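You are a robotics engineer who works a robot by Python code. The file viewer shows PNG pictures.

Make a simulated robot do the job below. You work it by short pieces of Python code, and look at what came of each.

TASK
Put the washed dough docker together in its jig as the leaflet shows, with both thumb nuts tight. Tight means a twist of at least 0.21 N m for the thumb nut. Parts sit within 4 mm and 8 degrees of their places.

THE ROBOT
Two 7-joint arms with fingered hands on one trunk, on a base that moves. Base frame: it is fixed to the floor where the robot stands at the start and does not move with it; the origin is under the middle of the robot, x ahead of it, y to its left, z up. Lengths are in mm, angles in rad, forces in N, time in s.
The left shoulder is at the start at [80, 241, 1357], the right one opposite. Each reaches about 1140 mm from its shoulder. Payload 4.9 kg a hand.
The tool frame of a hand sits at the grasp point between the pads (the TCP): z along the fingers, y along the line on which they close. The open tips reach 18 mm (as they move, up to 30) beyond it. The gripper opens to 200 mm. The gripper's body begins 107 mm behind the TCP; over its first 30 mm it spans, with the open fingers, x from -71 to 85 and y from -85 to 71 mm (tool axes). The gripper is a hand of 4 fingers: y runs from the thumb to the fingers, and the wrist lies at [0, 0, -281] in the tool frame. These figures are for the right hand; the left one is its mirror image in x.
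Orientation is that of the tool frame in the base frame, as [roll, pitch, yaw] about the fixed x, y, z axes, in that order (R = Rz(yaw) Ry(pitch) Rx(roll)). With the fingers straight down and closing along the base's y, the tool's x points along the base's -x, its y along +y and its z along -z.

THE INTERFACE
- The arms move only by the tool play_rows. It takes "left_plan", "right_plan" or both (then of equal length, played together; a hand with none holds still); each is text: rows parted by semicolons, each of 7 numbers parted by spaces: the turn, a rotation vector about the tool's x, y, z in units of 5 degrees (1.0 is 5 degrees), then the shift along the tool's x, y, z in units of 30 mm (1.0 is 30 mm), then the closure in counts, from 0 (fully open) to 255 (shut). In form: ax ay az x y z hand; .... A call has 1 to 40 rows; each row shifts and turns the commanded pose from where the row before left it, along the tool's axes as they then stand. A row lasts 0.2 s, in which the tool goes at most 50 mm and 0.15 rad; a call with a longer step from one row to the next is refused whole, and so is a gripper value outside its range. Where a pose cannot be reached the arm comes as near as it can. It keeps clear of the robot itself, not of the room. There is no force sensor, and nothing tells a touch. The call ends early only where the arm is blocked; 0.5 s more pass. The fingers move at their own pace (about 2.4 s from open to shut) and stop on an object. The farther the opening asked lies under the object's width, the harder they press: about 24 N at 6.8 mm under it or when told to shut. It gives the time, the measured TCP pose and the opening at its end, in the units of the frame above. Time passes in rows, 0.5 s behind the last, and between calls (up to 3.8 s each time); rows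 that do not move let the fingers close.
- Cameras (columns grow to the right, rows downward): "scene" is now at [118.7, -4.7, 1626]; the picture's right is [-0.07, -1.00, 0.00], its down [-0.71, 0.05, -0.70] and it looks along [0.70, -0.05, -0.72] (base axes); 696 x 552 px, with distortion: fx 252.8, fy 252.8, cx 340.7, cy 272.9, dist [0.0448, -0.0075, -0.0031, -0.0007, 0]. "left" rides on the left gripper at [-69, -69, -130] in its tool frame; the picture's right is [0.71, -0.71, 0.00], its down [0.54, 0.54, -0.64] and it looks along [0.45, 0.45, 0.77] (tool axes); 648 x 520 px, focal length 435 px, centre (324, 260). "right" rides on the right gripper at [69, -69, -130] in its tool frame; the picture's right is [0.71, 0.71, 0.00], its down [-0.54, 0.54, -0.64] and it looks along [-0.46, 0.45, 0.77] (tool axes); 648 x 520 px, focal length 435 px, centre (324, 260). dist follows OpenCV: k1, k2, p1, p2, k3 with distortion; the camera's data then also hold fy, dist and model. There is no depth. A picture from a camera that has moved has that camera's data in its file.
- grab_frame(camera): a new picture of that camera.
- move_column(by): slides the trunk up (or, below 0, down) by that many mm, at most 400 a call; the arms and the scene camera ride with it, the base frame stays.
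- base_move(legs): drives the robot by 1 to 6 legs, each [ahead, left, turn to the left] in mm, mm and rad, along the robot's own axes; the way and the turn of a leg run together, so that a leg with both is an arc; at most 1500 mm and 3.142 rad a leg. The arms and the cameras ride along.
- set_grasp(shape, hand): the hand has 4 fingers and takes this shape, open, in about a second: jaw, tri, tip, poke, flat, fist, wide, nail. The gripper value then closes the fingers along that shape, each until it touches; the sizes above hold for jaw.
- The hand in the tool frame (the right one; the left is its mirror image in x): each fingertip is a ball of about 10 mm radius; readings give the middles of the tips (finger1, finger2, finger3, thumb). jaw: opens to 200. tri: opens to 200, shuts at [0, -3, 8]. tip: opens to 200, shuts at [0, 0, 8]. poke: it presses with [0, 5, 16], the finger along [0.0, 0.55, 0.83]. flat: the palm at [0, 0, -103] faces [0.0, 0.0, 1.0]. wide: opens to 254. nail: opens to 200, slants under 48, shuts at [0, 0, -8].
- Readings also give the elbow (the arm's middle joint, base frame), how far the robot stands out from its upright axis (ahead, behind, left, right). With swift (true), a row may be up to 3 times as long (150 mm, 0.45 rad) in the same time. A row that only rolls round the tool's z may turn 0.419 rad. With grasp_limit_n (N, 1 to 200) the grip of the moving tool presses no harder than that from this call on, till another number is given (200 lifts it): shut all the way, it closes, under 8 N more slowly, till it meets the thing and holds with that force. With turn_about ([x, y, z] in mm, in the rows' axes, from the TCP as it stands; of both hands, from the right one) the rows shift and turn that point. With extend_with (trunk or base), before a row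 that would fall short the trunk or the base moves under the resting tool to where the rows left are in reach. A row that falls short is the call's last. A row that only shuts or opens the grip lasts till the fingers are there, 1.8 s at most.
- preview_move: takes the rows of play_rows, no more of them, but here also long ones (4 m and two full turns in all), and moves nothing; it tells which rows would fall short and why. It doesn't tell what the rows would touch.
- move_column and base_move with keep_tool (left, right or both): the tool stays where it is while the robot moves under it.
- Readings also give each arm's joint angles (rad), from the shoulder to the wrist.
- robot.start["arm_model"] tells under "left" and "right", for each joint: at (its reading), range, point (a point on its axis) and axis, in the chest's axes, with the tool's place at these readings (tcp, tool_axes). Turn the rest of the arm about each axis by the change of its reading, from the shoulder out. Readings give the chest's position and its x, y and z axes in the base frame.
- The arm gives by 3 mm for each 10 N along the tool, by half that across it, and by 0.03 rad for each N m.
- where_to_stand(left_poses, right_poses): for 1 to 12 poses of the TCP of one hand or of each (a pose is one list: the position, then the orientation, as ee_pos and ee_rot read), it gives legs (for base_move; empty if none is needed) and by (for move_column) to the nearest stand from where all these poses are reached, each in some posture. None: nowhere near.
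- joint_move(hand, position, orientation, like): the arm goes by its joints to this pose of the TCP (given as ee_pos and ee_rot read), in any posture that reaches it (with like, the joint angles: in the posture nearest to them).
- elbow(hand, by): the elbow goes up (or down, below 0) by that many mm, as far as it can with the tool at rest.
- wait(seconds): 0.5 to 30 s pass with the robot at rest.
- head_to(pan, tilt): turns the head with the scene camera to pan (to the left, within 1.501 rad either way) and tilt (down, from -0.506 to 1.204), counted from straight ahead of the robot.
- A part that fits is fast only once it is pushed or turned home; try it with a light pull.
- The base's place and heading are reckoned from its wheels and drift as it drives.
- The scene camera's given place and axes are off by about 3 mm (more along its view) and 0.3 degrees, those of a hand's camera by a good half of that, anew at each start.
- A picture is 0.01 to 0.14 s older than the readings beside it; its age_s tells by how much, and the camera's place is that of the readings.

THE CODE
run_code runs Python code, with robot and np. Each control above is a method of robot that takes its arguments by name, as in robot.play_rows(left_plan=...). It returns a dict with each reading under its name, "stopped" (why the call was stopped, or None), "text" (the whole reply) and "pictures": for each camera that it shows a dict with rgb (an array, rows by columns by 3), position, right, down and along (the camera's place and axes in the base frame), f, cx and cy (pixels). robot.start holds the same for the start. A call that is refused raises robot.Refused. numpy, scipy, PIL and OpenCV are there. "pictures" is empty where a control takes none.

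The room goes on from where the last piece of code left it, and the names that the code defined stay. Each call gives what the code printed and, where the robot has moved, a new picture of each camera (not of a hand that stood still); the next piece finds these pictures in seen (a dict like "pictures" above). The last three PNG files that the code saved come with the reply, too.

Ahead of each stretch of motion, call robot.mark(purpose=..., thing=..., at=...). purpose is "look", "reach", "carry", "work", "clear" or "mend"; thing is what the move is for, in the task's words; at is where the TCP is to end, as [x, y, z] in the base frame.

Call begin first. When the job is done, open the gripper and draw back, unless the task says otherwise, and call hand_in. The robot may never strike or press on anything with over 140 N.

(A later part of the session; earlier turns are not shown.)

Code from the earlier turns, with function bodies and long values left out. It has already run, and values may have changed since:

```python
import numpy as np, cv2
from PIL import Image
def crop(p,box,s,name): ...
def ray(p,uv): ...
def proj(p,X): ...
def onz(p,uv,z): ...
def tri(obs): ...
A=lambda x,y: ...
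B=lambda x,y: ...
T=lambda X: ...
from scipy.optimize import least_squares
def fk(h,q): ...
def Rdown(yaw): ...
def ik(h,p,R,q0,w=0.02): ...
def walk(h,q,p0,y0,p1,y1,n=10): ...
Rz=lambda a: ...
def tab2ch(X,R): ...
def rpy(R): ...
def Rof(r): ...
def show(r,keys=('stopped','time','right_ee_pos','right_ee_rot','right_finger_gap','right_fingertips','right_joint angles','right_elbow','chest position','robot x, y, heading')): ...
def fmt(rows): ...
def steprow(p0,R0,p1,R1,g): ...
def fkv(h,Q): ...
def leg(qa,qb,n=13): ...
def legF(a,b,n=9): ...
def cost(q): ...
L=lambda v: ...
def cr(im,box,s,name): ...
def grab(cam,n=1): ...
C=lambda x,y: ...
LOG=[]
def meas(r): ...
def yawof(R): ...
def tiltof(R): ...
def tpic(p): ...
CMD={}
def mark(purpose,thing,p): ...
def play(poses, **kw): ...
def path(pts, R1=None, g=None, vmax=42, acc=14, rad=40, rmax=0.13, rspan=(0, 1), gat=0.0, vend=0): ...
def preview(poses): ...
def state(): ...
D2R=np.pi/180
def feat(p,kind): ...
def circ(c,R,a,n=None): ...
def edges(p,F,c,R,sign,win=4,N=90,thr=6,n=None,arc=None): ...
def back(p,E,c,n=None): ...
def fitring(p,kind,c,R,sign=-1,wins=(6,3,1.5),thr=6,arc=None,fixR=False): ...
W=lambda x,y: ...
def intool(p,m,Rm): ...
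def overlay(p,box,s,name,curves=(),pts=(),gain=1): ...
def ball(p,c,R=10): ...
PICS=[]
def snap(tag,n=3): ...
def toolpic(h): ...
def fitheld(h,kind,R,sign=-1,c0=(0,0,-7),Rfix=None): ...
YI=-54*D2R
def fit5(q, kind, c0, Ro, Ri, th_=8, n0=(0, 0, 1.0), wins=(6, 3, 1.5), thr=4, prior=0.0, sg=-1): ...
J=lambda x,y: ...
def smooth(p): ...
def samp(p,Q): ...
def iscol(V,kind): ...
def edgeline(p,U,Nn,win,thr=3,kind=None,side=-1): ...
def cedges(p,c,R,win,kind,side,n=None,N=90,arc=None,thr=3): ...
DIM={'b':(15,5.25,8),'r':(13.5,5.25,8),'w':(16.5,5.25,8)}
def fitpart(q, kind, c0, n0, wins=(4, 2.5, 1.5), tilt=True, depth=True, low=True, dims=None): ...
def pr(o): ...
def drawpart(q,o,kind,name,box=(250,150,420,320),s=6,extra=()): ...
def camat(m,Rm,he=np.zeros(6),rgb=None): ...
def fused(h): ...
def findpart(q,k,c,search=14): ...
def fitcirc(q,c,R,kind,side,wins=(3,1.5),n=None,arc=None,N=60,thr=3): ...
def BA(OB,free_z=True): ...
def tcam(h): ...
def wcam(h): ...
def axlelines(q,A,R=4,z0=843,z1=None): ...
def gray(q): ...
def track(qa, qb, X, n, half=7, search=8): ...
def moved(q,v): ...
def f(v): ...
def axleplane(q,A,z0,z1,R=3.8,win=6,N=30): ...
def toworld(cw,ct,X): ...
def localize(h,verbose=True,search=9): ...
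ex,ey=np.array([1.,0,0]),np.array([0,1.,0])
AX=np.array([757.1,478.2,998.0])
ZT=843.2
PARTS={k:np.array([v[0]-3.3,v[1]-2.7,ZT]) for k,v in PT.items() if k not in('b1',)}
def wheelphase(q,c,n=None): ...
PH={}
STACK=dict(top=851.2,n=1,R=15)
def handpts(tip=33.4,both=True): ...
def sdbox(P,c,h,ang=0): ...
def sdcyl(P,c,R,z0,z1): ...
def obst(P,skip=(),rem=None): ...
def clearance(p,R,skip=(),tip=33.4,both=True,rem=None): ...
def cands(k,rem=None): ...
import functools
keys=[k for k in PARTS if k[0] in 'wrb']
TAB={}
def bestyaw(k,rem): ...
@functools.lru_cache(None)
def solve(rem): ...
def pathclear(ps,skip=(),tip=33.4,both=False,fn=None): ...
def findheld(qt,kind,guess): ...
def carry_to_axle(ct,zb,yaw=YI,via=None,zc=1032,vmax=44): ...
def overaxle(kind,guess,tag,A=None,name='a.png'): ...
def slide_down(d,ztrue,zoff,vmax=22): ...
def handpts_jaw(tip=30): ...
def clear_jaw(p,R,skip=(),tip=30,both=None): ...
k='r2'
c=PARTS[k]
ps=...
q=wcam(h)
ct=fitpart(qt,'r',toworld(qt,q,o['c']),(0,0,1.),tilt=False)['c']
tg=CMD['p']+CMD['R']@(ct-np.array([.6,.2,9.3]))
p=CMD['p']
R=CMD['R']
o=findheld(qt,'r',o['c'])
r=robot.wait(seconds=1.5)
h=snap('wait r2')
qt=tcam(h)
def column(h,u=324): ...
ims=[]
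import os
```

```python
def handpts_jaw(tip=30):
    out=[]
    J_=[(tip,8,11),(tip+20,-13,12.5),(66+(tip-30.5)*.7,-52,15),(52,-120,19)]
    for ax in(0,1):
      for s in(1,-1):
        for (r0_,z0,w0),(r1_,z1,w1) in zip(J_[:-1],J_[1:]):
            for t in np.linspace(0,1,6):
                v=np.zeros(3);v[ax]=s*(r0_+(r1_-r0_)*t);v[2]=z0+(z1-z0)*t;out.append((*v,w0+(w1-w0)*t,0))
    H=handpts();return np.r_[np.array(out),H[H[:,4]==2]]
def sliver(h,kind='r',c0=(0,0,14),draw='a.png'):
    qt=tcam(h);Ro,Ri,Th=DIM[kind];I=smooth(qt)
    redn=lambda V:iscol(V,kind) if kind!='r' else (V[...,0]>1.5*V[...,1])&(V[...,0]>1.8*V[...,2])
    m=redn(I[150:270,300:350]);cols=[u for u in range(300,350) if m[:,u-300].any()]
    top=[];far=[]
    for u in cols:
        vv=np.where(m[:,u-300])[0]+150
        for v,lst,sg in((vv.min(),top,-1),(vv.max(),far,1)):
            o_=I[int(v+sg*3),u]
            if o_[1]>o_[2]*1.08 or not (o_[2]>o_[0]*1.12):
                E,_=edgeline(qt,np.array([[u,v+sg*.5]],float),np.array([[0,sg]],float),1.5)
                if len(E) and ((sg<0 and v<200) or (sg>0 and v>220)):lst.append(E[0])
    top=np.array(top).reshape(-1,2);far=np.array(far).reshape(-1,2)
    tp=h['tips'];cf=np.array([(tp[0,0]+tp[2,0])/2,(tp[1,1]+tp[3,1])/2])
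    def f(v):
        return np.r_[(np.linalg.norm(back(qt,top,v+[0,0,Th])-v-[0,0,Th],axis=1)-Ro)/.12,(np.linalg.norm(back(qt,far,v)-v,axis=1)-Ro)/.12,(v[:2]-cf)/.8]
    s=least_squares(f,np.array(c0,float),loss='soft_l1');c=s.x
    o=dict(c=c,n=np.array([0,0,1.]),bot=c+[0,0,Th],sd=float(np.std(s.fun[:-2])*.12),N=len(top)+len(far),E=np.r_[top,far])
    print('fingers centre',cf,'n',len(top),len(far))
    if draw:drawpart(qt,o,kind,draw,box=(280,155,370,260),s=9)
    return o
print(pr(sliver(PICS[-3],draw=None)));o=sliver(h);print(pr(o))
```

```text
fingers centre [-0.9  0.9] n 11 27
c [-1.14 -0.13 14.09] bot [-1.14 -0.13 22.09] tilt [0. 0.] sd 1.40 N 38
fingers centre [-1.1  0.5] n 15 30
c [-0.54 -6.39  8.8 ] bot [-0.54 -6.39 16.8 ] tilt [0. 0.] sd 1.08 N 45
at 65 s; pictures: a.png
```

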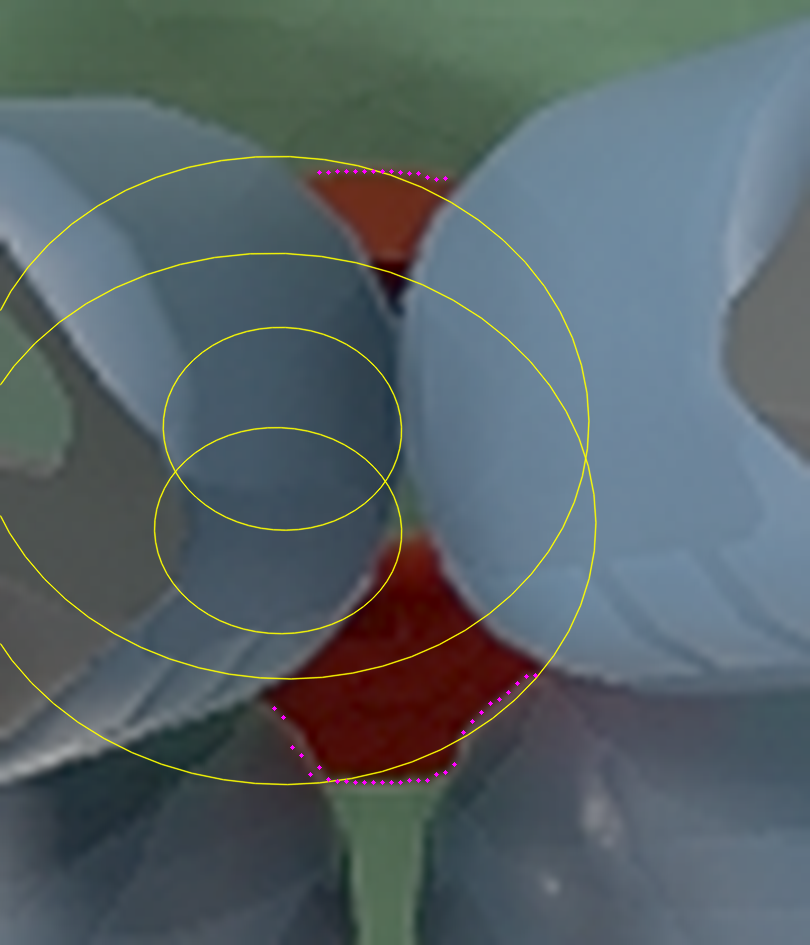

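```python
def sliver(h,kind='r',c0=(0,0,14),draw=None):
    qt=tcam(h);Ro,Ri,Th=DIM[kind];I=smooth(qt)
    m=(lambda V:(V[...,0]>1.5*V[...,1])&(V[...,0]>1.8*V[...,2]) if kind=='r' else (V[...,2]>1.8*V[...,1])&(V[...,2]>2.6*V[...,0]))(I[150:270,300:350])
    nl,lab,stt,_=cv2.connectedComponentsWithStats(m.astype(np.uint8))
    m=np.isin(lab,[i for i in range(1,nl) if stt[i,4]>25 and stt[i,0]<24<stt[i,0]+stt[i,2]+3])
    top=[];far=[]
    for u in range(300,350):
        vv=np.where(m[:,u-300])[0]+150
        if not len(vv):continue
        for v,lst,sg in((vv.min(),top,-1),(vv.max(),far,1)):
            E,_=edgeline(qt,np.array([[u,v+sg*.5]],float),np.array([[0,sg]],float),1.5)
            if len(E):lst.append(E[0])
    top=np.array(top);far=np.array(far)
    top=top[top[:,1]<np.sort(top[:,1])[2]+1.3];far=far[far[:,1]>np.sort(far[:,1])[-3]-.6]
    if len(top)>6:top=top[1:-1]
    if len(far)>6:far=far[1:-1]
    tp=h['tips'];cf=np.array([(tp[0,0]+tp[2,0])/2,(tp[1,1]+tp[3,1])/2])
    def f(v):
        return np.r_[(np.linalg.norm(back(qt,top,v+[0,0,Th])-v-[0,0,Th],axis=1)-Ro)/.2,(np.linalg.norm(back(qt,far,v)-v,axis=1)-Ro)/.2,(v[:2]-cf)/.5]
    s=least_squares(f,np.array(c0,float));c=s.x
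    o=dict(c=c,n=np.array([0,0,1.]),bot=c+[0,0,Th],sd=float(np.std(s.fun[:-2])*.2),N=len(top)+len(far),E=np.r_[top,far])
    print('fingers centre',cf,'n',len(top),len(far),'v',top[:,1].min().round(1),far[:,1].max().round(1))
    if draw:drawpart(qt,o,kind,draw,box=(280,155,370,260),s=7)
    return o
print(pr(sliver(PICS[-3])));o=sliver(h,draw='b.png');print(pr(o));oh=o
del PARTS['r2']
OFF=np.array([.6,1.6,-2.])
def carry_to_axle(ct,zb,yaw=YI,via=None,low=18,vmax=44,A=None,R=None,gap=10):
    A=AX if A is None else A
    R=Rdown(yaw) if R is None else R;tg=A-R@np.array([ct[0],ct[1],zb])-OFF+[0,0,gap];zc=max(998+low+22,tg[2]+12)
    p=CMD['p'];d=(tg-p)*[1,1,0];Ld=np.linalg.norm(d);d/=Ld
    pts=via or [p+[0,0,50]+d*5,np.r_[(tg-d*min(190,Ld*.6))[:2],zc]]
    return path(list(pts)+[np.r_[tg[:2],zc],tg],R,rad=45,vmax=vmax,acc=13,rspan=(.08,.8))
ps=carry_to_axle(o['c'],o['bot'][2],yaw=-45*D2R,low=22)
print(len(ps),pathclear(ps,skip=('axle',),tip=15,fn=clear_jaw),preview(ps),clear_jaw(ps[-1][0]*[1,1,0]+[0,0,925],ps[-1][1],('axle',),15),clear_jaw(ps[-1][0]*[1,1,0]+[0,0,950],ps[-1][1],('axle',),15))
r=play(ps);state()
def overaxle(kind,guess,tag,A=None,name='a.png',jaw=False):
    A=AX if A is None else A
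    h=snap(tag);qt=tcam(h);o=sliver(h,kind) if jaw else findheld(qt,kind,guess);cw=localize(h)
    bot=toworld(cw,qt,o['bot']);mid=toworld(cw,qt,(o['c']+o['bot'])/2)
    print(pr(o));print('true-cmd',(toworld(cw,qt,(0,0,0))-CMD['p']).round(1),'axle-bot',(A-bot).round(2),'axle-mid',(A-mid).round(2))
    drawpart(qt,o,kind,name,box=(220,50,440,330),s=3.5,extra=axlelines(cw,A,z0=STACK['top']))
    return h,o,cw,bot,mid
h,o,cw,bot,mid=overaxle('r',None,'axle r2',jaw=True)
```

```text
fingers centre [-0.9  0.9] n 9 13 v 176.5 243.6
c [-0.3   0.17 13.23] bot [-0.3   0.17 21.23] tilt [0. 0.] sd 0.05 N 22
fingers centre [-1.1  0.5] n 13 10 v 173.5 241.4
c [ 0.11 -1.18 13.22] bot [ 0.11 -1.18 21.22] tilt [0. 0.] sd 0.05 N 23
14 (26.1, 'stud', array([ 771.,  433., 1043.])) every row is in reach
right fingertips at the last pose, as now bent (base frame): [[882.0, 133.0, 1023.0], [902.0, 125.0, 1024.0], [892.0, 104.0, 1023.0], [875.0, 115.0, 1024.0]] (7.1, 'post') (7.1, 'post')
t 69.4 stop None pos [ 758.   477.3 1028. ] err [ 0.6 -0.1 -3.2] yaw -45.1 roterr [ 0.06 -0.23 -0.09] gap 16.5
tips [[14.9, -1.3, 6.5], [-0.4, 15.1, 6.6], [-17.1, -1.3, 7.2], [-0.1, -14.1, 6.3]] q [0.543, 1.421, -1.545, 1.899, 1.428, -1.641, 1.117] chest [276.3, 82.9, 1354.8]
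fingers centre [-1.1  0.5] n 13 10 v 173.1 241.4
loc [ 0.25  0.27 -0.85] [ 0.16 -0.05  0.11] inl (11, 4) of 13 med 0.08
c [-0.14 -1.28 13.31] bot [-0.14 -1.28 21.31] tilt [0. 0.] sd 0.12 N 23
true-cmd [ 0.8  0.5 -2.3] axle-bot [-0.43  1.3  -9.6 ] axle-mid [ -0.42   1.31 -13.6 ]
at 69 s; pictures: scene, right, b.png, a.png
```

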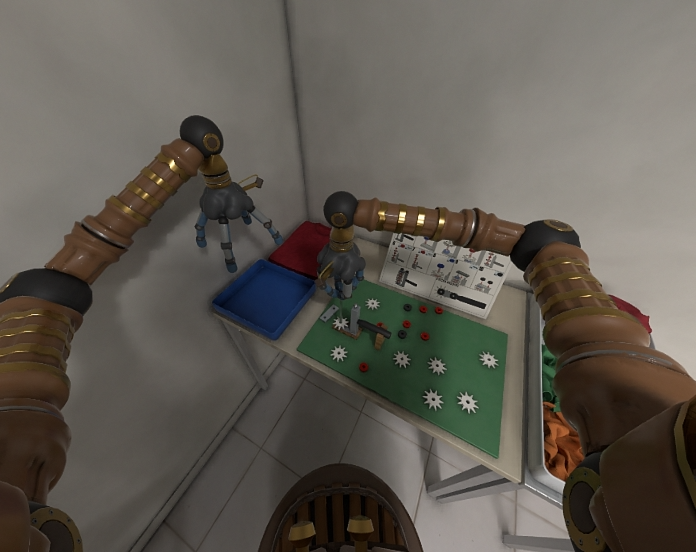

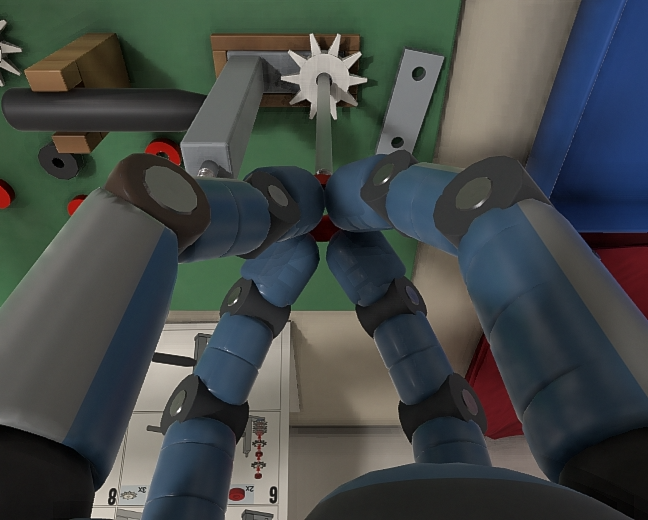

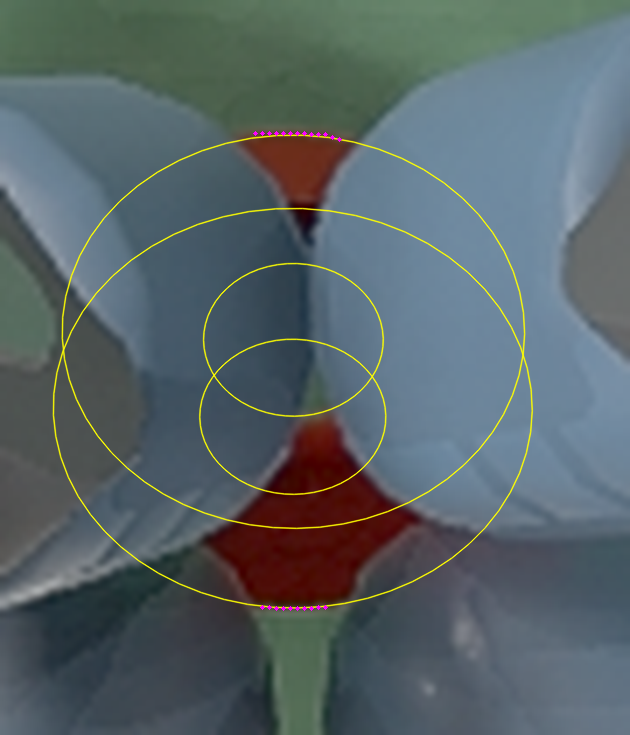

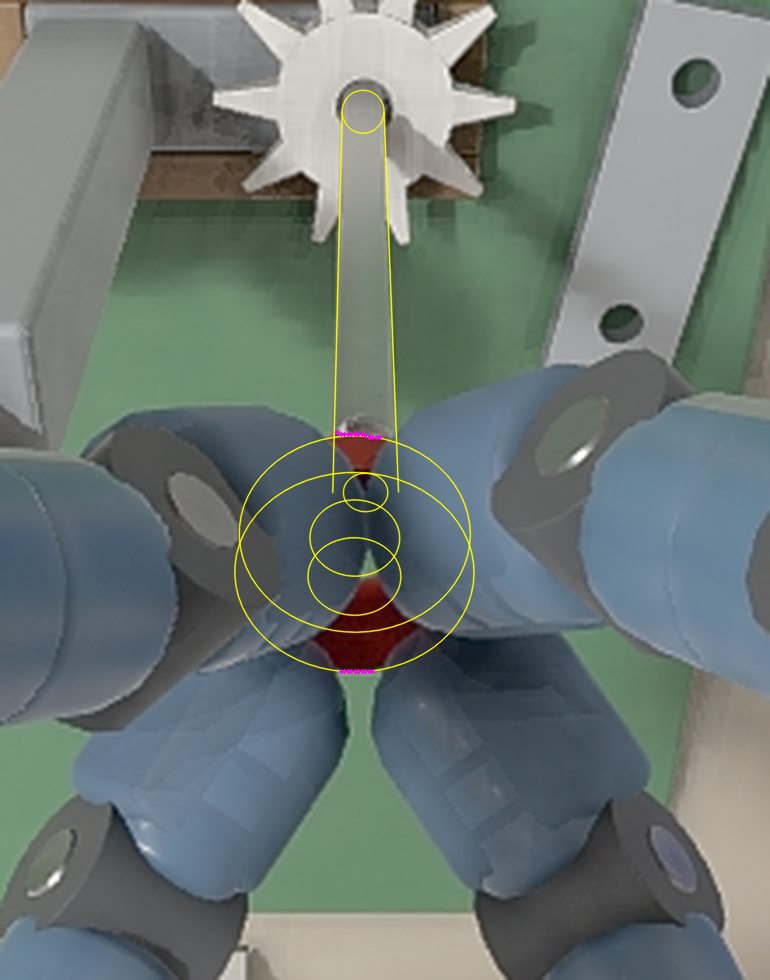

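```python
p=CMD['p']+[-1.1,.9,0];R=CMD['R']
r=play([(p+[0,0,z],R,255) for z in (-1,-4,-9,-15,-21,-27)]);state()
h=snap('on r2');cw=localize(h);print('true-cmd',(toworld(cw,tcam(h),(0,0,0))-CMD['p']).round(1))
overlay(h,(270,140,380,290),6,'a.png',axlelines(cw,AX,z0=860),gain=1.9)
```

```text
t 71.1 stop None pos [ 756.7  478.5 1002.3] err [ 0.4  0.2 -1.9] yaw -45.0 roterr [-0.02 -0.06 -0.03] gap 16.5
tips [[14.9, -1.3, 6.5], [-0.4, 15.1, 6.6], [-17.1, -1.3, 7.2], [-0.1, -14.1, 6.3]] q [0.539, 1.395, -1.587, 1.888, 1.393, -1.611, 1.115] chest [276.3, 82.9, 1355.3]
loc [-0.04 -0.03 -1.46] [-0.01 -0.13  0.04] inl (9, 4) of 10 med 0.09
true-cmd [ 0.   0.1 -2.6]
at 71 s; pictures: scene, right, a.png
```

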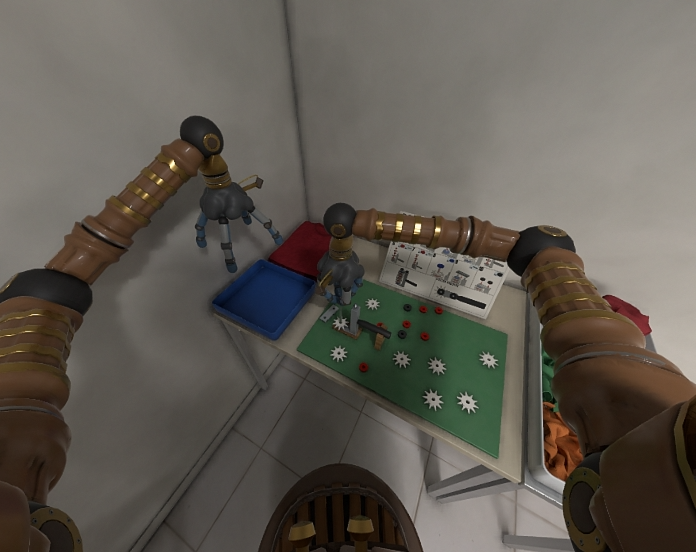

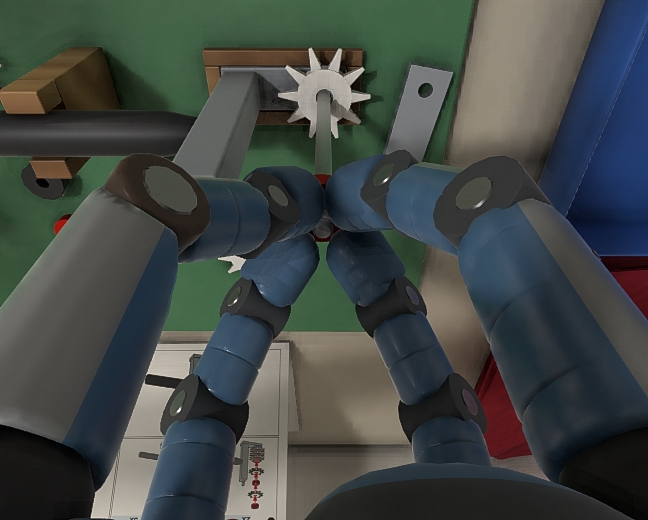

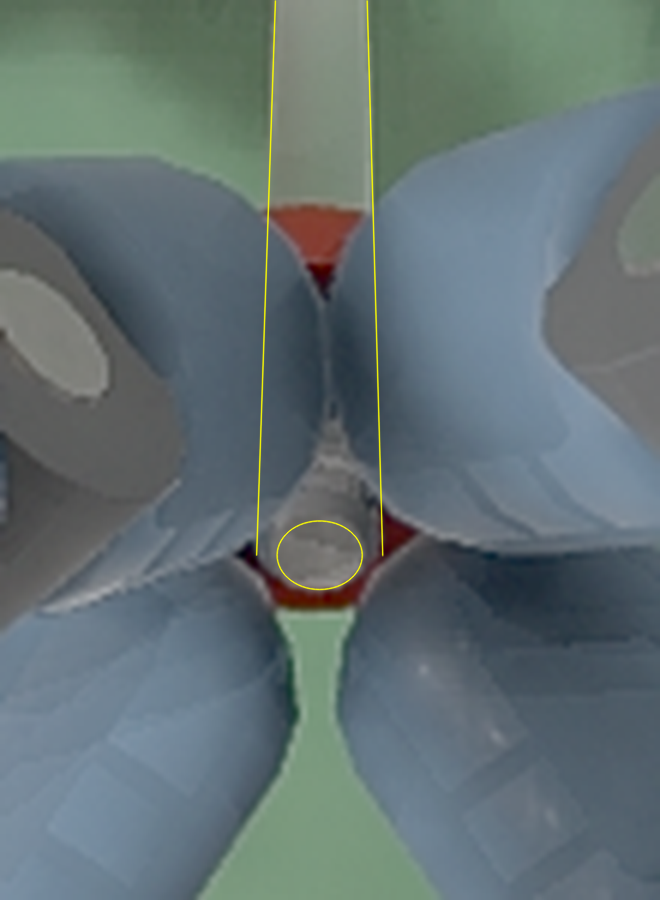

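```python
p=CMD['p'].copy()
r=play(path([(p[0],p[1],925)],vmax=22,acc=9))
def release(shape,thing,kind):
    p=CMD['p'];mark('clear',thing,(p[0],p[1],1045))
    r=robot.set_grasp(shape=shape,hand='right');CMD['r']=r;CMD['g']=0;print('rel t',r['time'],r['stopped'])
    h=snap('rel '+thing);cw=localize(h);z=STACK['top']+8
    best=None
    for dx,dy in((0,0),(1,0),(-1,0),(0,1),(0,-1)):
        try:o=fitpart(cw,kind,np.array([AX[0]+dx,AX[1]+dy,z]),(0,0,-1.),tilt=False)
        except Exception:continue
        if best is None or o['N']>best['N']:best=o
    o=best;print('seat expected %.1f'%z,pr(o),'phase %.1f'%wheelphase(cw,o['c'])[0] if kind=='w' else '')
    STACK['top']=z;STACK['n']+=1
    u=proj(cw,o['c']);b=(int(u[0])-110,max(0,int(u[1])-90),int(u[0])+110,int(u[1])+80)
    drawpart(cw,o,kind,'c.png',box=b,s=3.5);return h,cw,o
h,cw,o=release('nail','first red spacer','r')
keys2=[k for k in keys if k in PARTS]
def bestyaw(k,rem):
    if k[0]=='r':return 12,-45
    sc=[(min([t[1],10]+[v for a,v in t[3].items() if a in rem])-abs(t[0]+54)*.03,t[0]) for t in TAB[k]];return max(sc)
@functools.lru_cache(None)
def solve(rem):
    ws=[k for k in rem if k[0]=='w'];rs=[k for k in rem if k[0]=='r']
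    if not ws: return 0,()
    out=[]
    for k in (ws if len(ws)>len(rs) else rs):
        s,y=bestyaw(k,rem);c,seq=solve(rem-{k});out.append((c+max(0,12-s)**2,((k,round(float(y),1),round(float(s+abs(y+54)*.03),1)),)+seq))
    return min(out)
print(solve(frozenset(keys2)))
for k in keys2+['k1','k2']:
    if k[0] in 'rbk':
        c=PARTS[k];print(k,[(y,)+clear_jaw((c[0],c[1],855),Rdown(y*D2R),(k,),28 if k[0]=='r' else 30) for y in (-90,-75,-60,-45,-30,-15)])
```

```text
t 72.5 stop None pos [757.2 477.7 922.7] err [ 0.9 -0.6 -2.3] yaw -45.0 roterr [-0.02 -0.06 -0.03] gap 16.5
rel t 73.4 None
loc [ 0.2   0.44 -2.07] [-0.01 -0.13 -0.  ] inl (14, 6) of 15 med 0.15
seat expected 867.0 c [757.14 477.82 864.55] bot [757.14 477.82 856.55] tilt [ 0. -0.] sd 0.13 N 142 
(np.float64(450.94573749525347), (('w6', 23.9, 6.3), ('r1', -45.0, 12.3), ('w8', 7.6, 10.0), ('r3', -45.0, 12.3), ('w1', -19.7, 10.0), ('r4', -45.0, 12.3), ('w2', -42.7, 10.0), ('r5', -45.0, 12.3), ('w5', -123.6, -4.0), ('r6', -45.0, 12.3), ('w3', -48.2, 10.0), ('r7', -45.0, 12.3), ('w4', -63.9, 7.4)))
b2 [(-90, 11.4, 'cloth'), (-75, 13.1, 'cloth'), (-60, 11.7, 'tray'), (-45, 19.8, 'tray'), (-30, 17.8, 'cloth'), (-15, 13.1, 'cloth')]
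r1 [(-90, -1.4, 'cradle'), (-75, 9.4, 'cradle'), (-60, 18.1, 'handle'), (-45, 23.5, 'cradle'), (-30, 8.6, 'cradle'), (-15, 0.7, 'cradle')]
r3 [(-90, 15.8, 'r4'), (-75, 11.6, 'k1'), (-60, 11.4, 'k1'), (-45, 16.5, 'k1'), (-30, 16.3, 'r4'), (-15, 13.7, 'r4')]
r4 [(-90, -9.3, 'k1'), (-75, -6.4, 'k1'), (-60, 0.2, 'k1'), (-45, 7.8, 'k1'), (-30, -0.6, 'k1'), (-15, -6.9, 'k1')]
r5 [(-90, 2.8, 'k2'), (-75, -1.7, 'k2'), (-60, -1.5, 'k2'), (-45, 3.4, 'k2'), (-30, 11.6, 'k2'), (-15, 10.9, 'k2')]
r6 [(-90, 1.8, 'leaflet'), (-75, 3.2, 'leaflet'), (-60, 3.3, 'r5'), (-45, 7.0, 'r5'), (-30, 7.5, 'leaflet'), (-15, 3.2, 'leaflet')]
r7 [(-90, -24.0, 'handle'), (-75, -24.0, 'handle'), (-60, -19.9, 'handle'), (-45, -9.7, 'handle'), (-30, -19.9, 'handle'), (-15, -24.0, 'handle')]
k1 [(-90, -4.6, 'r4'), (-75, -2.3, 'r4'), (-60, -5.2, 'cradle'), (-45, -14.7, 'cradle'), (-30, -18.2, 'handle'), (-15, -4.4, 'handle')]
k2 [(-90, 6.9, 'r5'), (-75, 2.9, 'r5'), (-60, 3.1, 'r5'), (-45, 7.4, 'r5'), (-30, 14.6, 'r5'), (-15, 14.0, 'r5')]
at 73 s; pictures: scene, right, c.png
```

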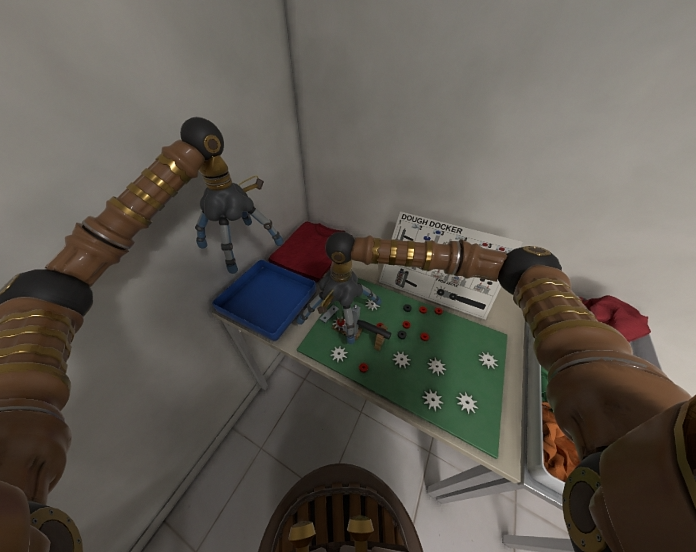

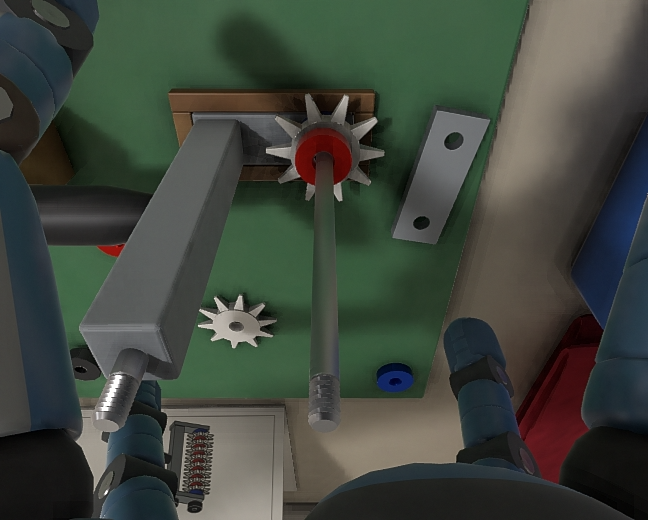

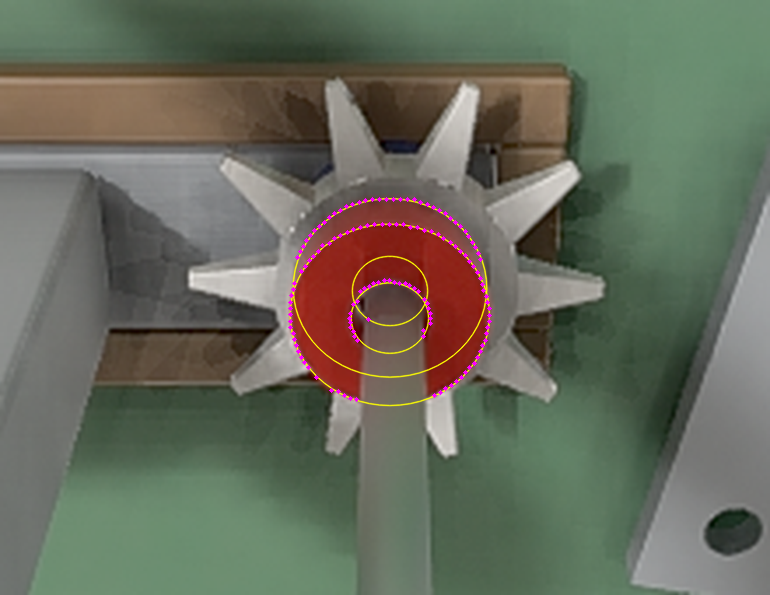

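```python
def goto_part(k,yaw,thing,shape,g,zh=None,R=None,c=None,run=True,zc=None):
    c=PARTS[k] if c is None else c;p=CMD['p'];R=Rdown(yaw*D2R) if R is None else R
    zh=zh or (872 if shape=='nail' else 888);d=(c-p)*[1,1,0];Ld=np.linalg.norm(d);d/=Ld
    ztop=zc or 1048
    pts=[(p[0],p[1],ztop+8),np.r_[(p+d*min(190,Ld*.6))[:2],ztop-6]]
    if Ld>330: pts+=[np.r_[(c-d*25)[:2],zh+55]]
    else: pts+=[np.r_[c[:2],ztop-30]]
    pts+=[np.r_[c[:2],zh+28],np.r_[c[:2],zh]]
    ps=path(pts,R,g=g,rad=32,rspan=(.22,.85),vmax=46,acc=13,gat=0 if shape=='nail' else .17)
    fn=clearance if shape=='nail' else clear_jaw
    cl=[pathclear(ps[:5],tip=110 if shape!='nail' else 80,fn=fn,skip=(k,))]
    p0,R0=CMD['p'],CMD['R'];best=(999,)
    for i,(pp,RR,gg) in enumerate(ps):
        tip=max(33,110-8.3*(i-(0 if shape=='nail' else 3)));x=fn(pp,RR,(k,),min(110,tip),False)
        if x[0]<best[0]:best=x+(i,)
    txt=preview(ps).split('\n')[0];print(len(ps),'clear',best,txt)
    if not run or not txt.startswith('every') or best[0]<4: return None
    mark('reach',thing,(c[0],c[1],835 if shape=='nail' else 855))
    r=play(ps);state();h=snap('hov '+k)
    return h
def measure_part(h,k,name='a.png'):
    q=wcam(h);o=findpart(q,k,PARTS[k]);o2=fitpart(q,k[0],o['c'],(0,0,-1.),tilt=False)
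    ph=wheelphase(q,o['c']) if k[0]=='w' else None
    print(k,pr(o),'| depth-fit',o2['c'].round(1),'plan',PARTS[k].round(1),ph,PH.get(k))
    drawpart(q,o,k[0],name,box=(220,90,430,300),s=3.5);return o,o2,ph
k='w8';h=goto_part(k,-28.4,'second wheel','nail',196)
if h:o,o2,ph=measure_part(h,k)
```

```text
18 clear (32.4, 'w1', 17) every row is in reach
t 78.2 stop None pos [867.   -1.6 871.9] err [-0.2 -0.1 -0.1] yaw -28.8 roterr [-0.19 -0.16 -0.36] gap 47.8
tips [[146.5, -0.1, -13.0], [0.0, 33.2, -7.3], [-145.6, 0.5, -13.2], [-0.1, -33.0, -8.1]] q [1.641, 1.347, -1.927, 2.101, 1.187, -1.389, 0.023] chest [274.8, 80.8, 1357.8]
w8 c [867.1   -0.87 843.2 ] bot [867.1   -0.87 835.2 ] tilt [0. 0.] sd 0.12 N 136 | depth-fit [866.5  -1.1 844.2] plan [867.2  -1.6 843.2] (np.float64(7.6841498241779576), np.float64(0.5848526462701799)) 7.552609577335228
at 78 s; pictures: scene, right, a.png
```

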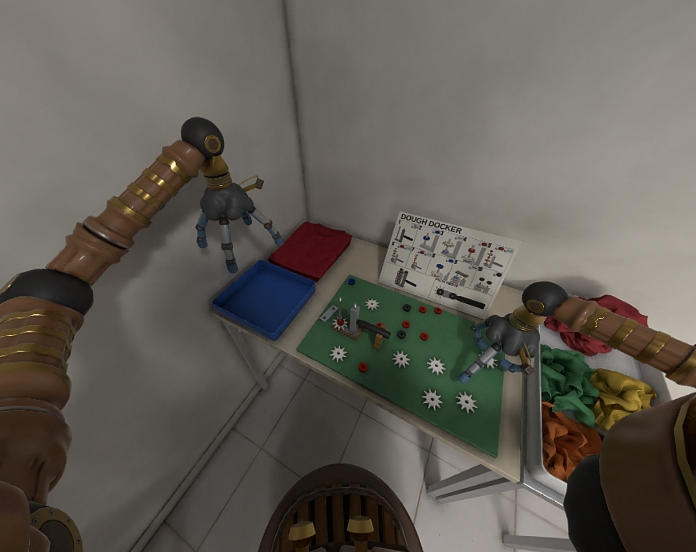

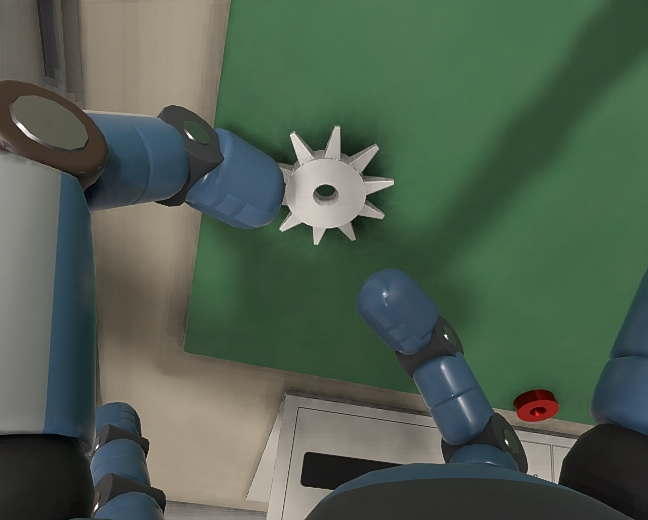

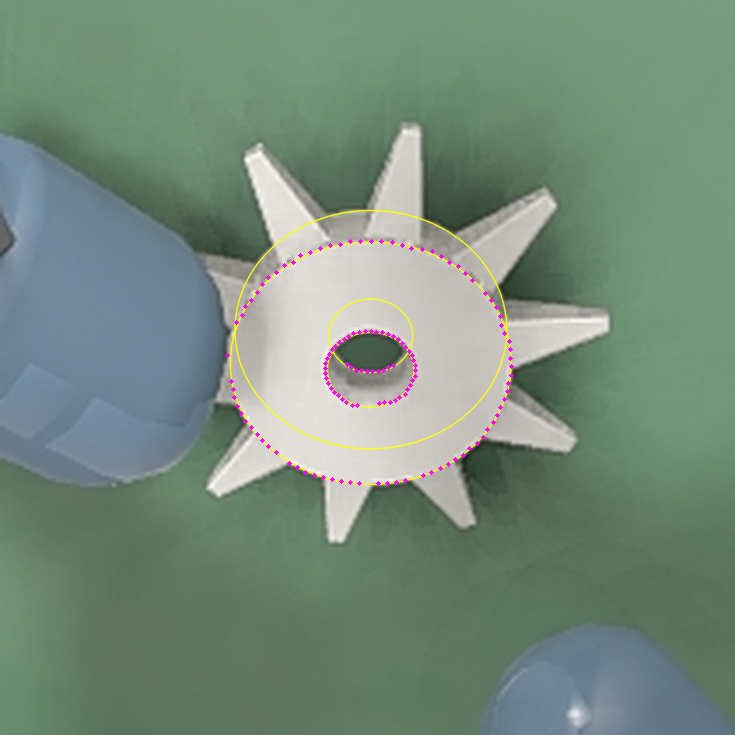

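```python
def grab_part(h,k,o,o2,g,aim,zc,R=None,nshut=2):
    m,Rm=fused(h);c=(o['c']+o2['c'])/2;R=CMD['R'] if R is None else R
    tg=c-R@np.array([aim[0],aim[1],0])-(m-CMD['p'])*.7;tg[2]=zc+.3*(o2['c'][2]-ZT)
    print('target',tg.round(1))
    r=play(path([tg+[0,0,16],tg],R,vmax=14,acc=6,rad=8)+[(tg,R,g)]*nshut,grasp_limit_n=5);state()
    return snap('shut '+k)
h=grab_part(h,k,o,o2,220,(.8,.5),835)
qt=tcam(h);o=findheld(qt,'w',(.8,.5,-6));print(pr(o))
drawpart(qt,o,'w','a.png',box=(200,130,450,360),s=3.5)
mark('carry','second wheel',(757,478,925))
p=CMD['p'];R=CMD['R']
r=play([(p+[0,0,z],R,CMD['g']) for z in (6,14,22)]);state()
h=snap('lift '+k);qt=tcam(h);tp_=h['tips'];o=findheld(qt,'w',(.8,(tp_[1,1]+tp_[3,1])/2,-4));print(pr(o))
drawpart(qt,o,'w','b.png',box=(200,130,450,360),s=3.5)
```

```text
target [867.2  -1.8 835.3]
t 80.6 stop None pos [866.9  -3.  837. ] err [-0.3 -1.2  1.7] yaw -28.8 roterr [-0.19 -0.16 -0.36] gap 33.5
tips [[140.1, 0.1, -8.2], [0.0, 29.3, -6.0], [-139.7, -0.1, -8.5], [0.3, -26.2, -7.6]] q [1.632, 1.314, -1.979, 2.054, 1.138, -1.346, 0.012] chest [274.4, 81.0, 1357.9]
c [ 0.62  0.97 -6.29] bot [0.61 1.03 1.71] tilt [-0.1  0.4] sd 0.12 N 141
t 81.6 stop None pos [868.5  -2.  857.2] err [ 1.3 -0.3 -0.1] yaw -28.8 roterr [-0.19 -0.16 -0.36] gap 33.9
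tips [[120.5, 0.3, 4.1], [0.0, 29.3, -6.0], [-121.2, 0.8, 3.4], [0.3, -26.2, -7.6]] q [1.635, 1.335, -1.95, 2.082, 1.166, -1.37, 0.017] chest [274.7, 80.9, 1357.9]
c [ 0.62  1.21 -6.44] bot [0.63 1.22 1.56] tilt [0.  0.1] sd 0.12 N 142
at 82 s; pictures: scene, right, a.png, b.png
```

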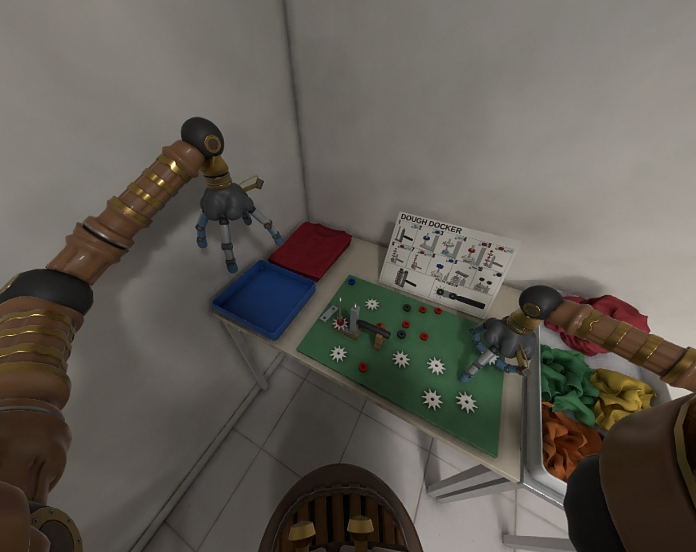

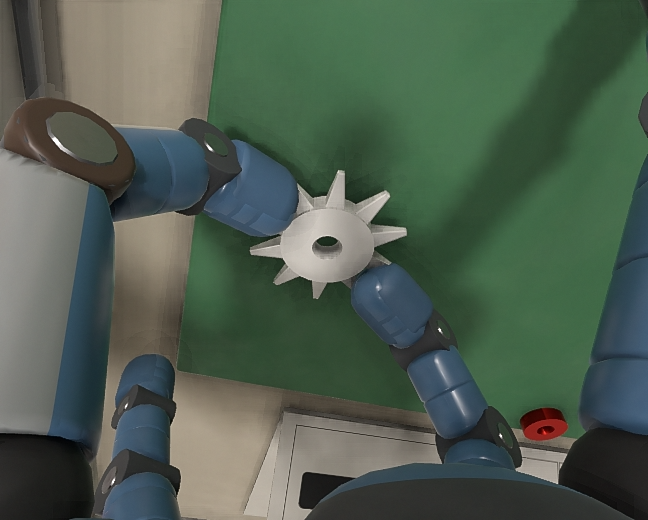

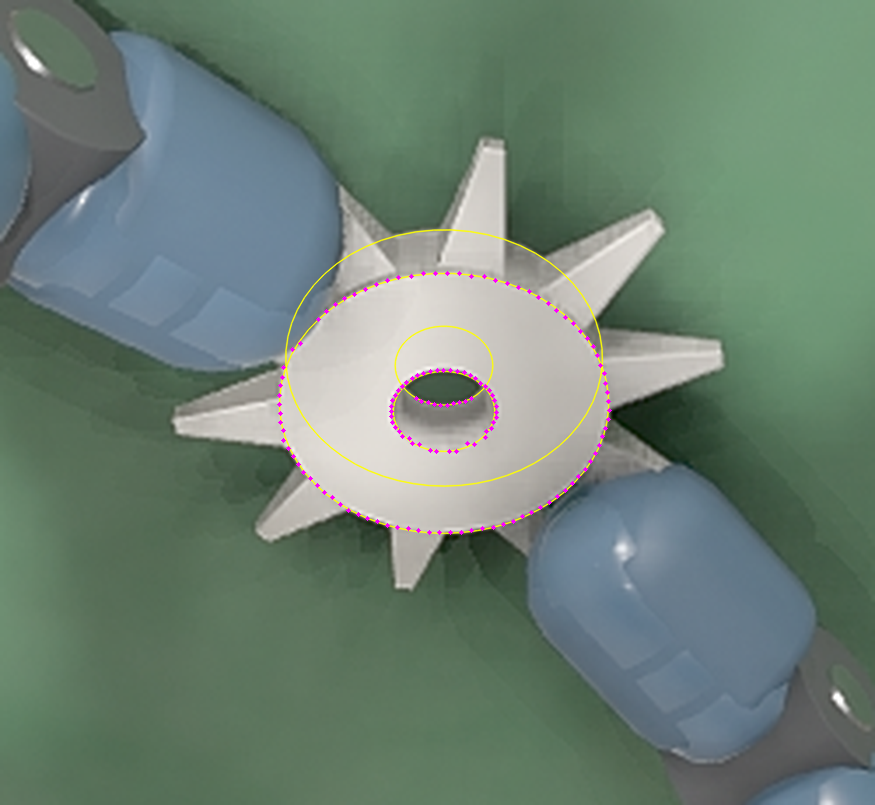

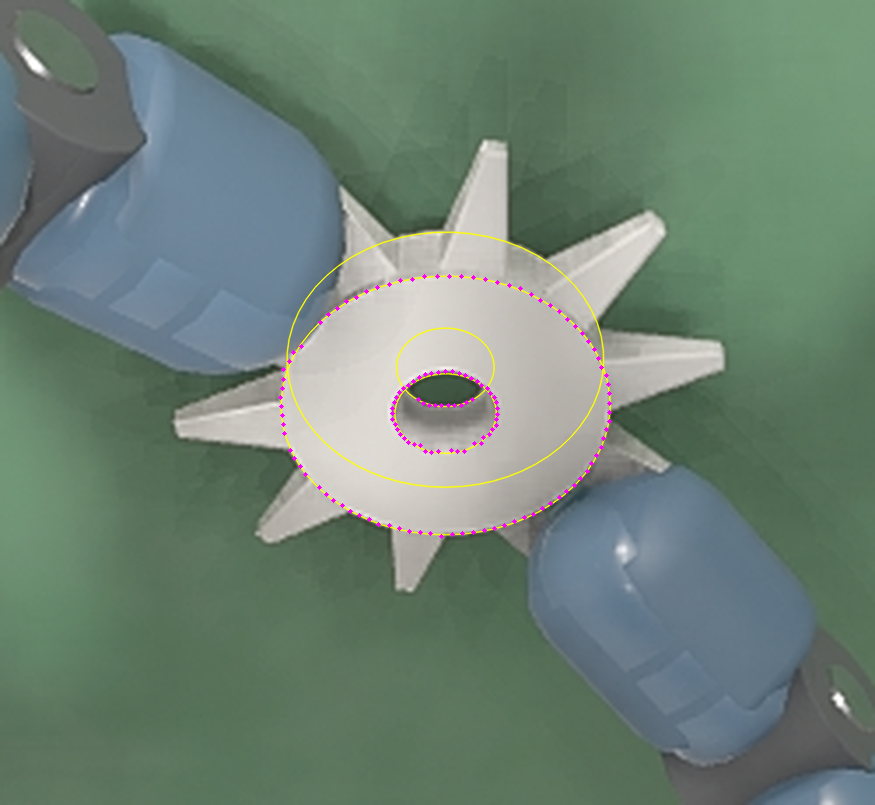

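```python
_hp=handpts
def handpts(tip=33.4,both=True):
    H=_hp(tip,both)
    if both: H=np.r_[H,[[s*119,0,-2,11,1] for s in(1,-1)]]
    return H
OFF=np.array([.6,.9,-2.3])
def carry(k,o,jaw,yaw=None,R=None,via=None):
    PARTS.pop(k,None)
    yaw=yaw if yaw is not None else (-45*D2R if jaw else YI)
    ps=carry_to_axle(o['c'],o['bot'][2],yaw=yaw,low=22 if jaw else 18,R=R,via=via)
    cl=pathclear(ps[3:],skip=('axle',),tip=15 if jaw else 27,fn=clear_jaw if jaw else clearance,both=True);txt=preview(ps).split('\n')[0]
    print(len(ps),cl,txt)
    if not txt.startswith('every') or cl[0]<6:return None
    r=play(ps)
    if r['stopped']:return None
    return overaxle(k[0],o['c'],'axle '+k,jaw=jaw)
def thread(res,jaw,adj=(0,0)):
    h,o,cw,bot,mid=res;d=AX-mid;d[:2]+=adj
    good=np.hypot(*d[:2])<4.5 and cw['ok'][0]>=7 and cw['ok'][1]>=2 and (o['N']>=14 if jaw else o['N']>=90) and np.degrees(np.hypot(*o['n'][:2]))<7 and 3<bot[2]-AX[2]<18
    if not good: print('NOT threading');return False
    zt=max(924,STACK['top']+4+o['bot'][2]+(0 if jaw else 3))
    r=slide_down(d,zt,-1.5);state()
    return r['stopped'] is None and abs(LOG[-1]['m'][2]-CMD['p'][2])<4.5
def lowcheck(o,jaw):
    h=snap('low');qt=tcam(h)
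    if jaw: overlay(h,(270,140,380,290),4,'b.png',gain=1.8);return True
    o2=findheld(qt,'w',o['c']);print('low',pr(o2));return np.linalg.norm(o2['c']-o['c'])<5
res=carry(k,o,False)
if res and thread(res,False) and lowcheck(res[1],False):
    h,cw,o=release('jaw','second wheel','w')
```

```text
17 (33.6, 'stud', array([ 756.,  476., 1012.])) every row is in reach
t 85.9 stop None pos [ 755.   476.8 1010.2] err [-0.8  0.7 -1.7] yaw -53.7 roterr [-0.07 -0.09  0.26] gap 33.9
loc [-0.8   1.13 -1.47] [ 0.03 -0.1  -0.02] inl (26, 5) of 27 med 0.06
c [ 0.37  1.57 -6.29] bot [0.33 1.57 1.71] tilt [-0.3  0.1] sd 0.14 N 137
true-cmd [-0.8  1.5 -2.1] axle-bot [  0.93  -0.61 -10.1 ] axle-mid [  0.95  -0.62 -14.1 ]
t 88.2 stop None pos [758.  475.  925.2] err [ 1.1 -0.5 -0.3] yaw -53.7 roterr [-0.07 -0.09  0.26] gap 33.8
tips [[120.5, 0.3, 4.1], [0.0, 29.3, -6.0], [-121.7, -0.5, 3.6], [0.3, -26.2, -7.6]] q [0.553, 1.278, -1.662, 1.847, 1.26, -1.566, 1.232] chest [277.1, 82.6, 1356.3]
low c [ 0.97  1.45 -6.75] bot [1.   1.35 1.25] tilt [ 0.2 -0.7] sd 0.14 N 113
rel t 89.1 None
loc [ 0.16 -0.05 -1.42] [ 0.03 -0.11 -0.04] inl (12, 6) of 14 med 0.18
seat expected 875.0 c [756.76 478.83 874.55] bot [756.76 478.83 866.55] tilt [-0. -0.] sd 0.15 N 114 phase 22.3
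at 89 s; pictures: scene, right, a.png, c.png
```

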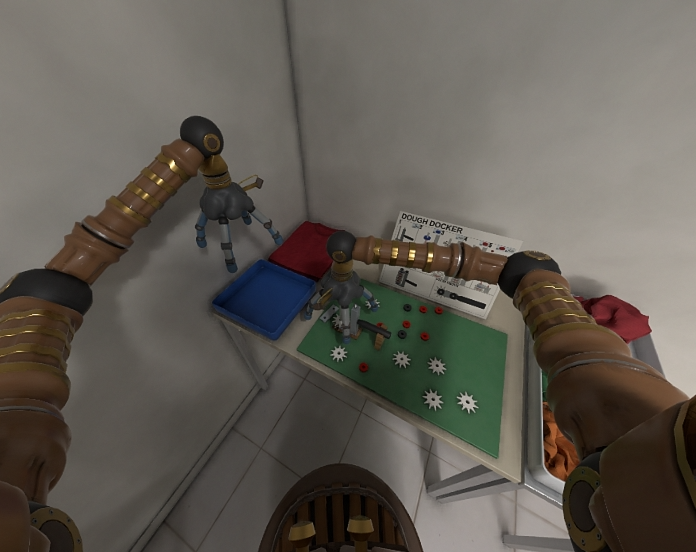

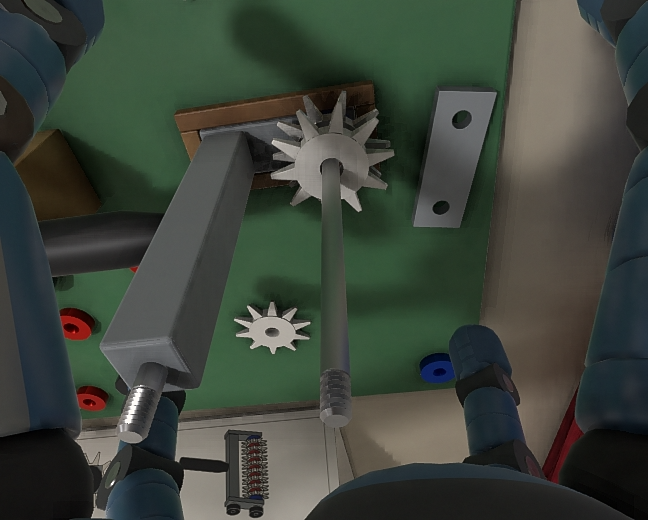

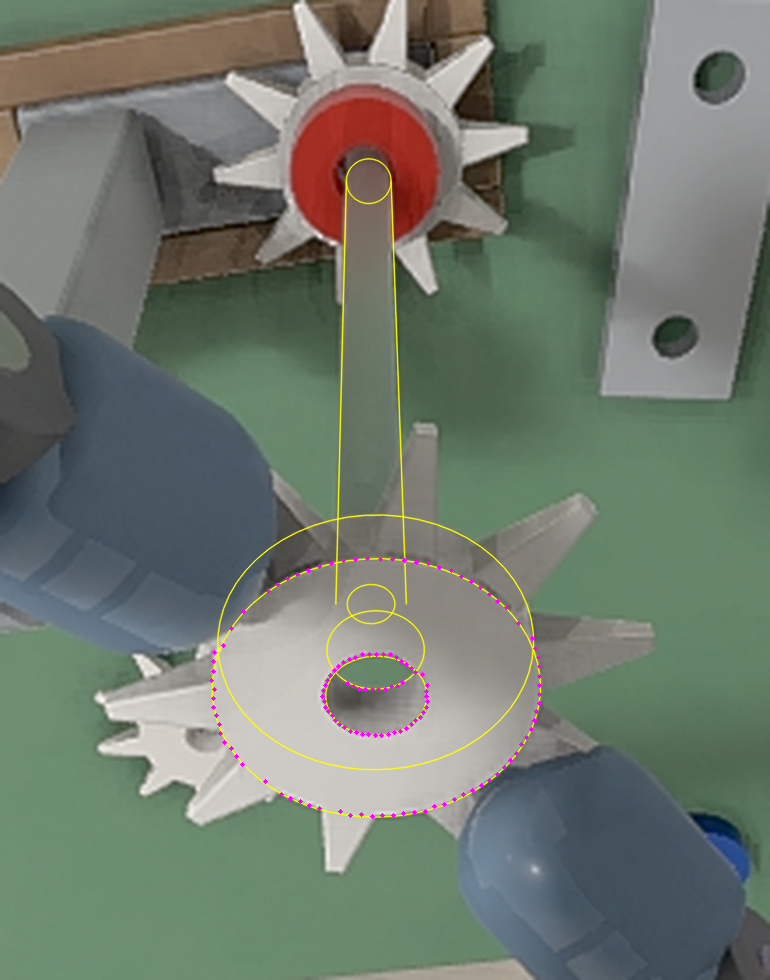

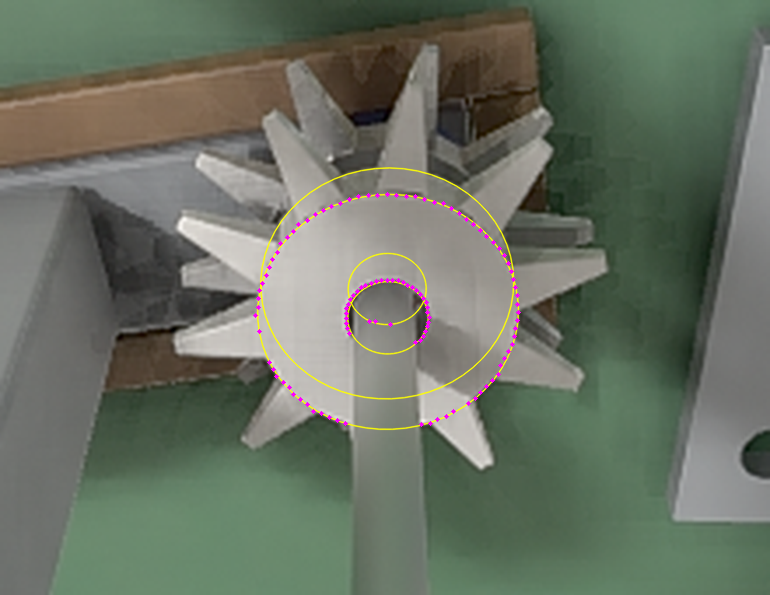

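```python
def fetch_ring(k,yaw,thing,g=203):
    h=goto_part(k,yaw,thing,'jaw',g)
    if not h:return None
    o,o2,_=measure_part(h,k)
    if np.linalg.norm(o['c']-PARTS[k])>6 or o['N']<100:print('part not where expected');return None
    h=grab_part(h,k,o,o2,255,(.2,.3),854.8,nshut=1)
    o=sliver(h,k[0],draw='b.png');print(pr(o))
    tp_=h['tips'];rr=np.hypot(tp_[:,0],tp_[:,1]);print('tip radii',rr)
    return o if rr.min()>11 and rr.max()<22 and np.hypot(*o['c'][:2])<3 and 10<o['c'][2]<16.5 else None
k='r3';o=fetch_ring(k,-45,'second red spacer')
```

```text
15 clear (29.8, 'stud', 6) every row is in reach
t 93.5 stop None pos [856.2 197.7 887.1] err [ 0.9 -2.  -0.9] yaw -45.0 roterr [-0.23 -0.1  -0.03] gap 40.5
tips [[30.3, 0.5, 8.1], [0.5, 29.8, 7.9], [-29.4, -0.2, 7.5], [0.2, -30.0, 8.2]] q [1.223, 1.253, -1.815, 2.07, 1.168, -1.52, 0.667] chest [276.7, 81.7, 1357.8]
r3 c [854.71 200.22 843.16] bot [854.71 200.22 835.16] tilt [ 0. -0.] sd 0.12 N 169 | depth-fit [854.5 200.2 843.5] plan [855.3 199.7 843.2] None None
target [854.3 200.7 854.9]
t 96.0 stop None pos [855.  201.1 854.8] err [ 0.6  0.4 -0.1] yaw -45.0 roterr [-0.23 -0.1  -0.03] gap 16.4
tips [[14.2, 0.4, 7.6], [0.1, 16.1, 7.2], [-17.8, 0.8, 7.1], [0.0, -16.0, 7.4]] q [1.218, 1.215, -1.855, 2.032, 1.117, -1.491, 0.654] chest [276.4, 81.8, 1357.8]
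fingers centre [-1.8   0.05] n 13 10 v 178.4 245.6
c [-1.05 -0.15 12.31] bot [-1.05 -0.15 20.31] tilt [0. 0.] sd 0.04 N 23
tip radii [14.21 16.1  17.82 16.  ]
at 96 s; pictures: scene, right, a.png, b.png
```

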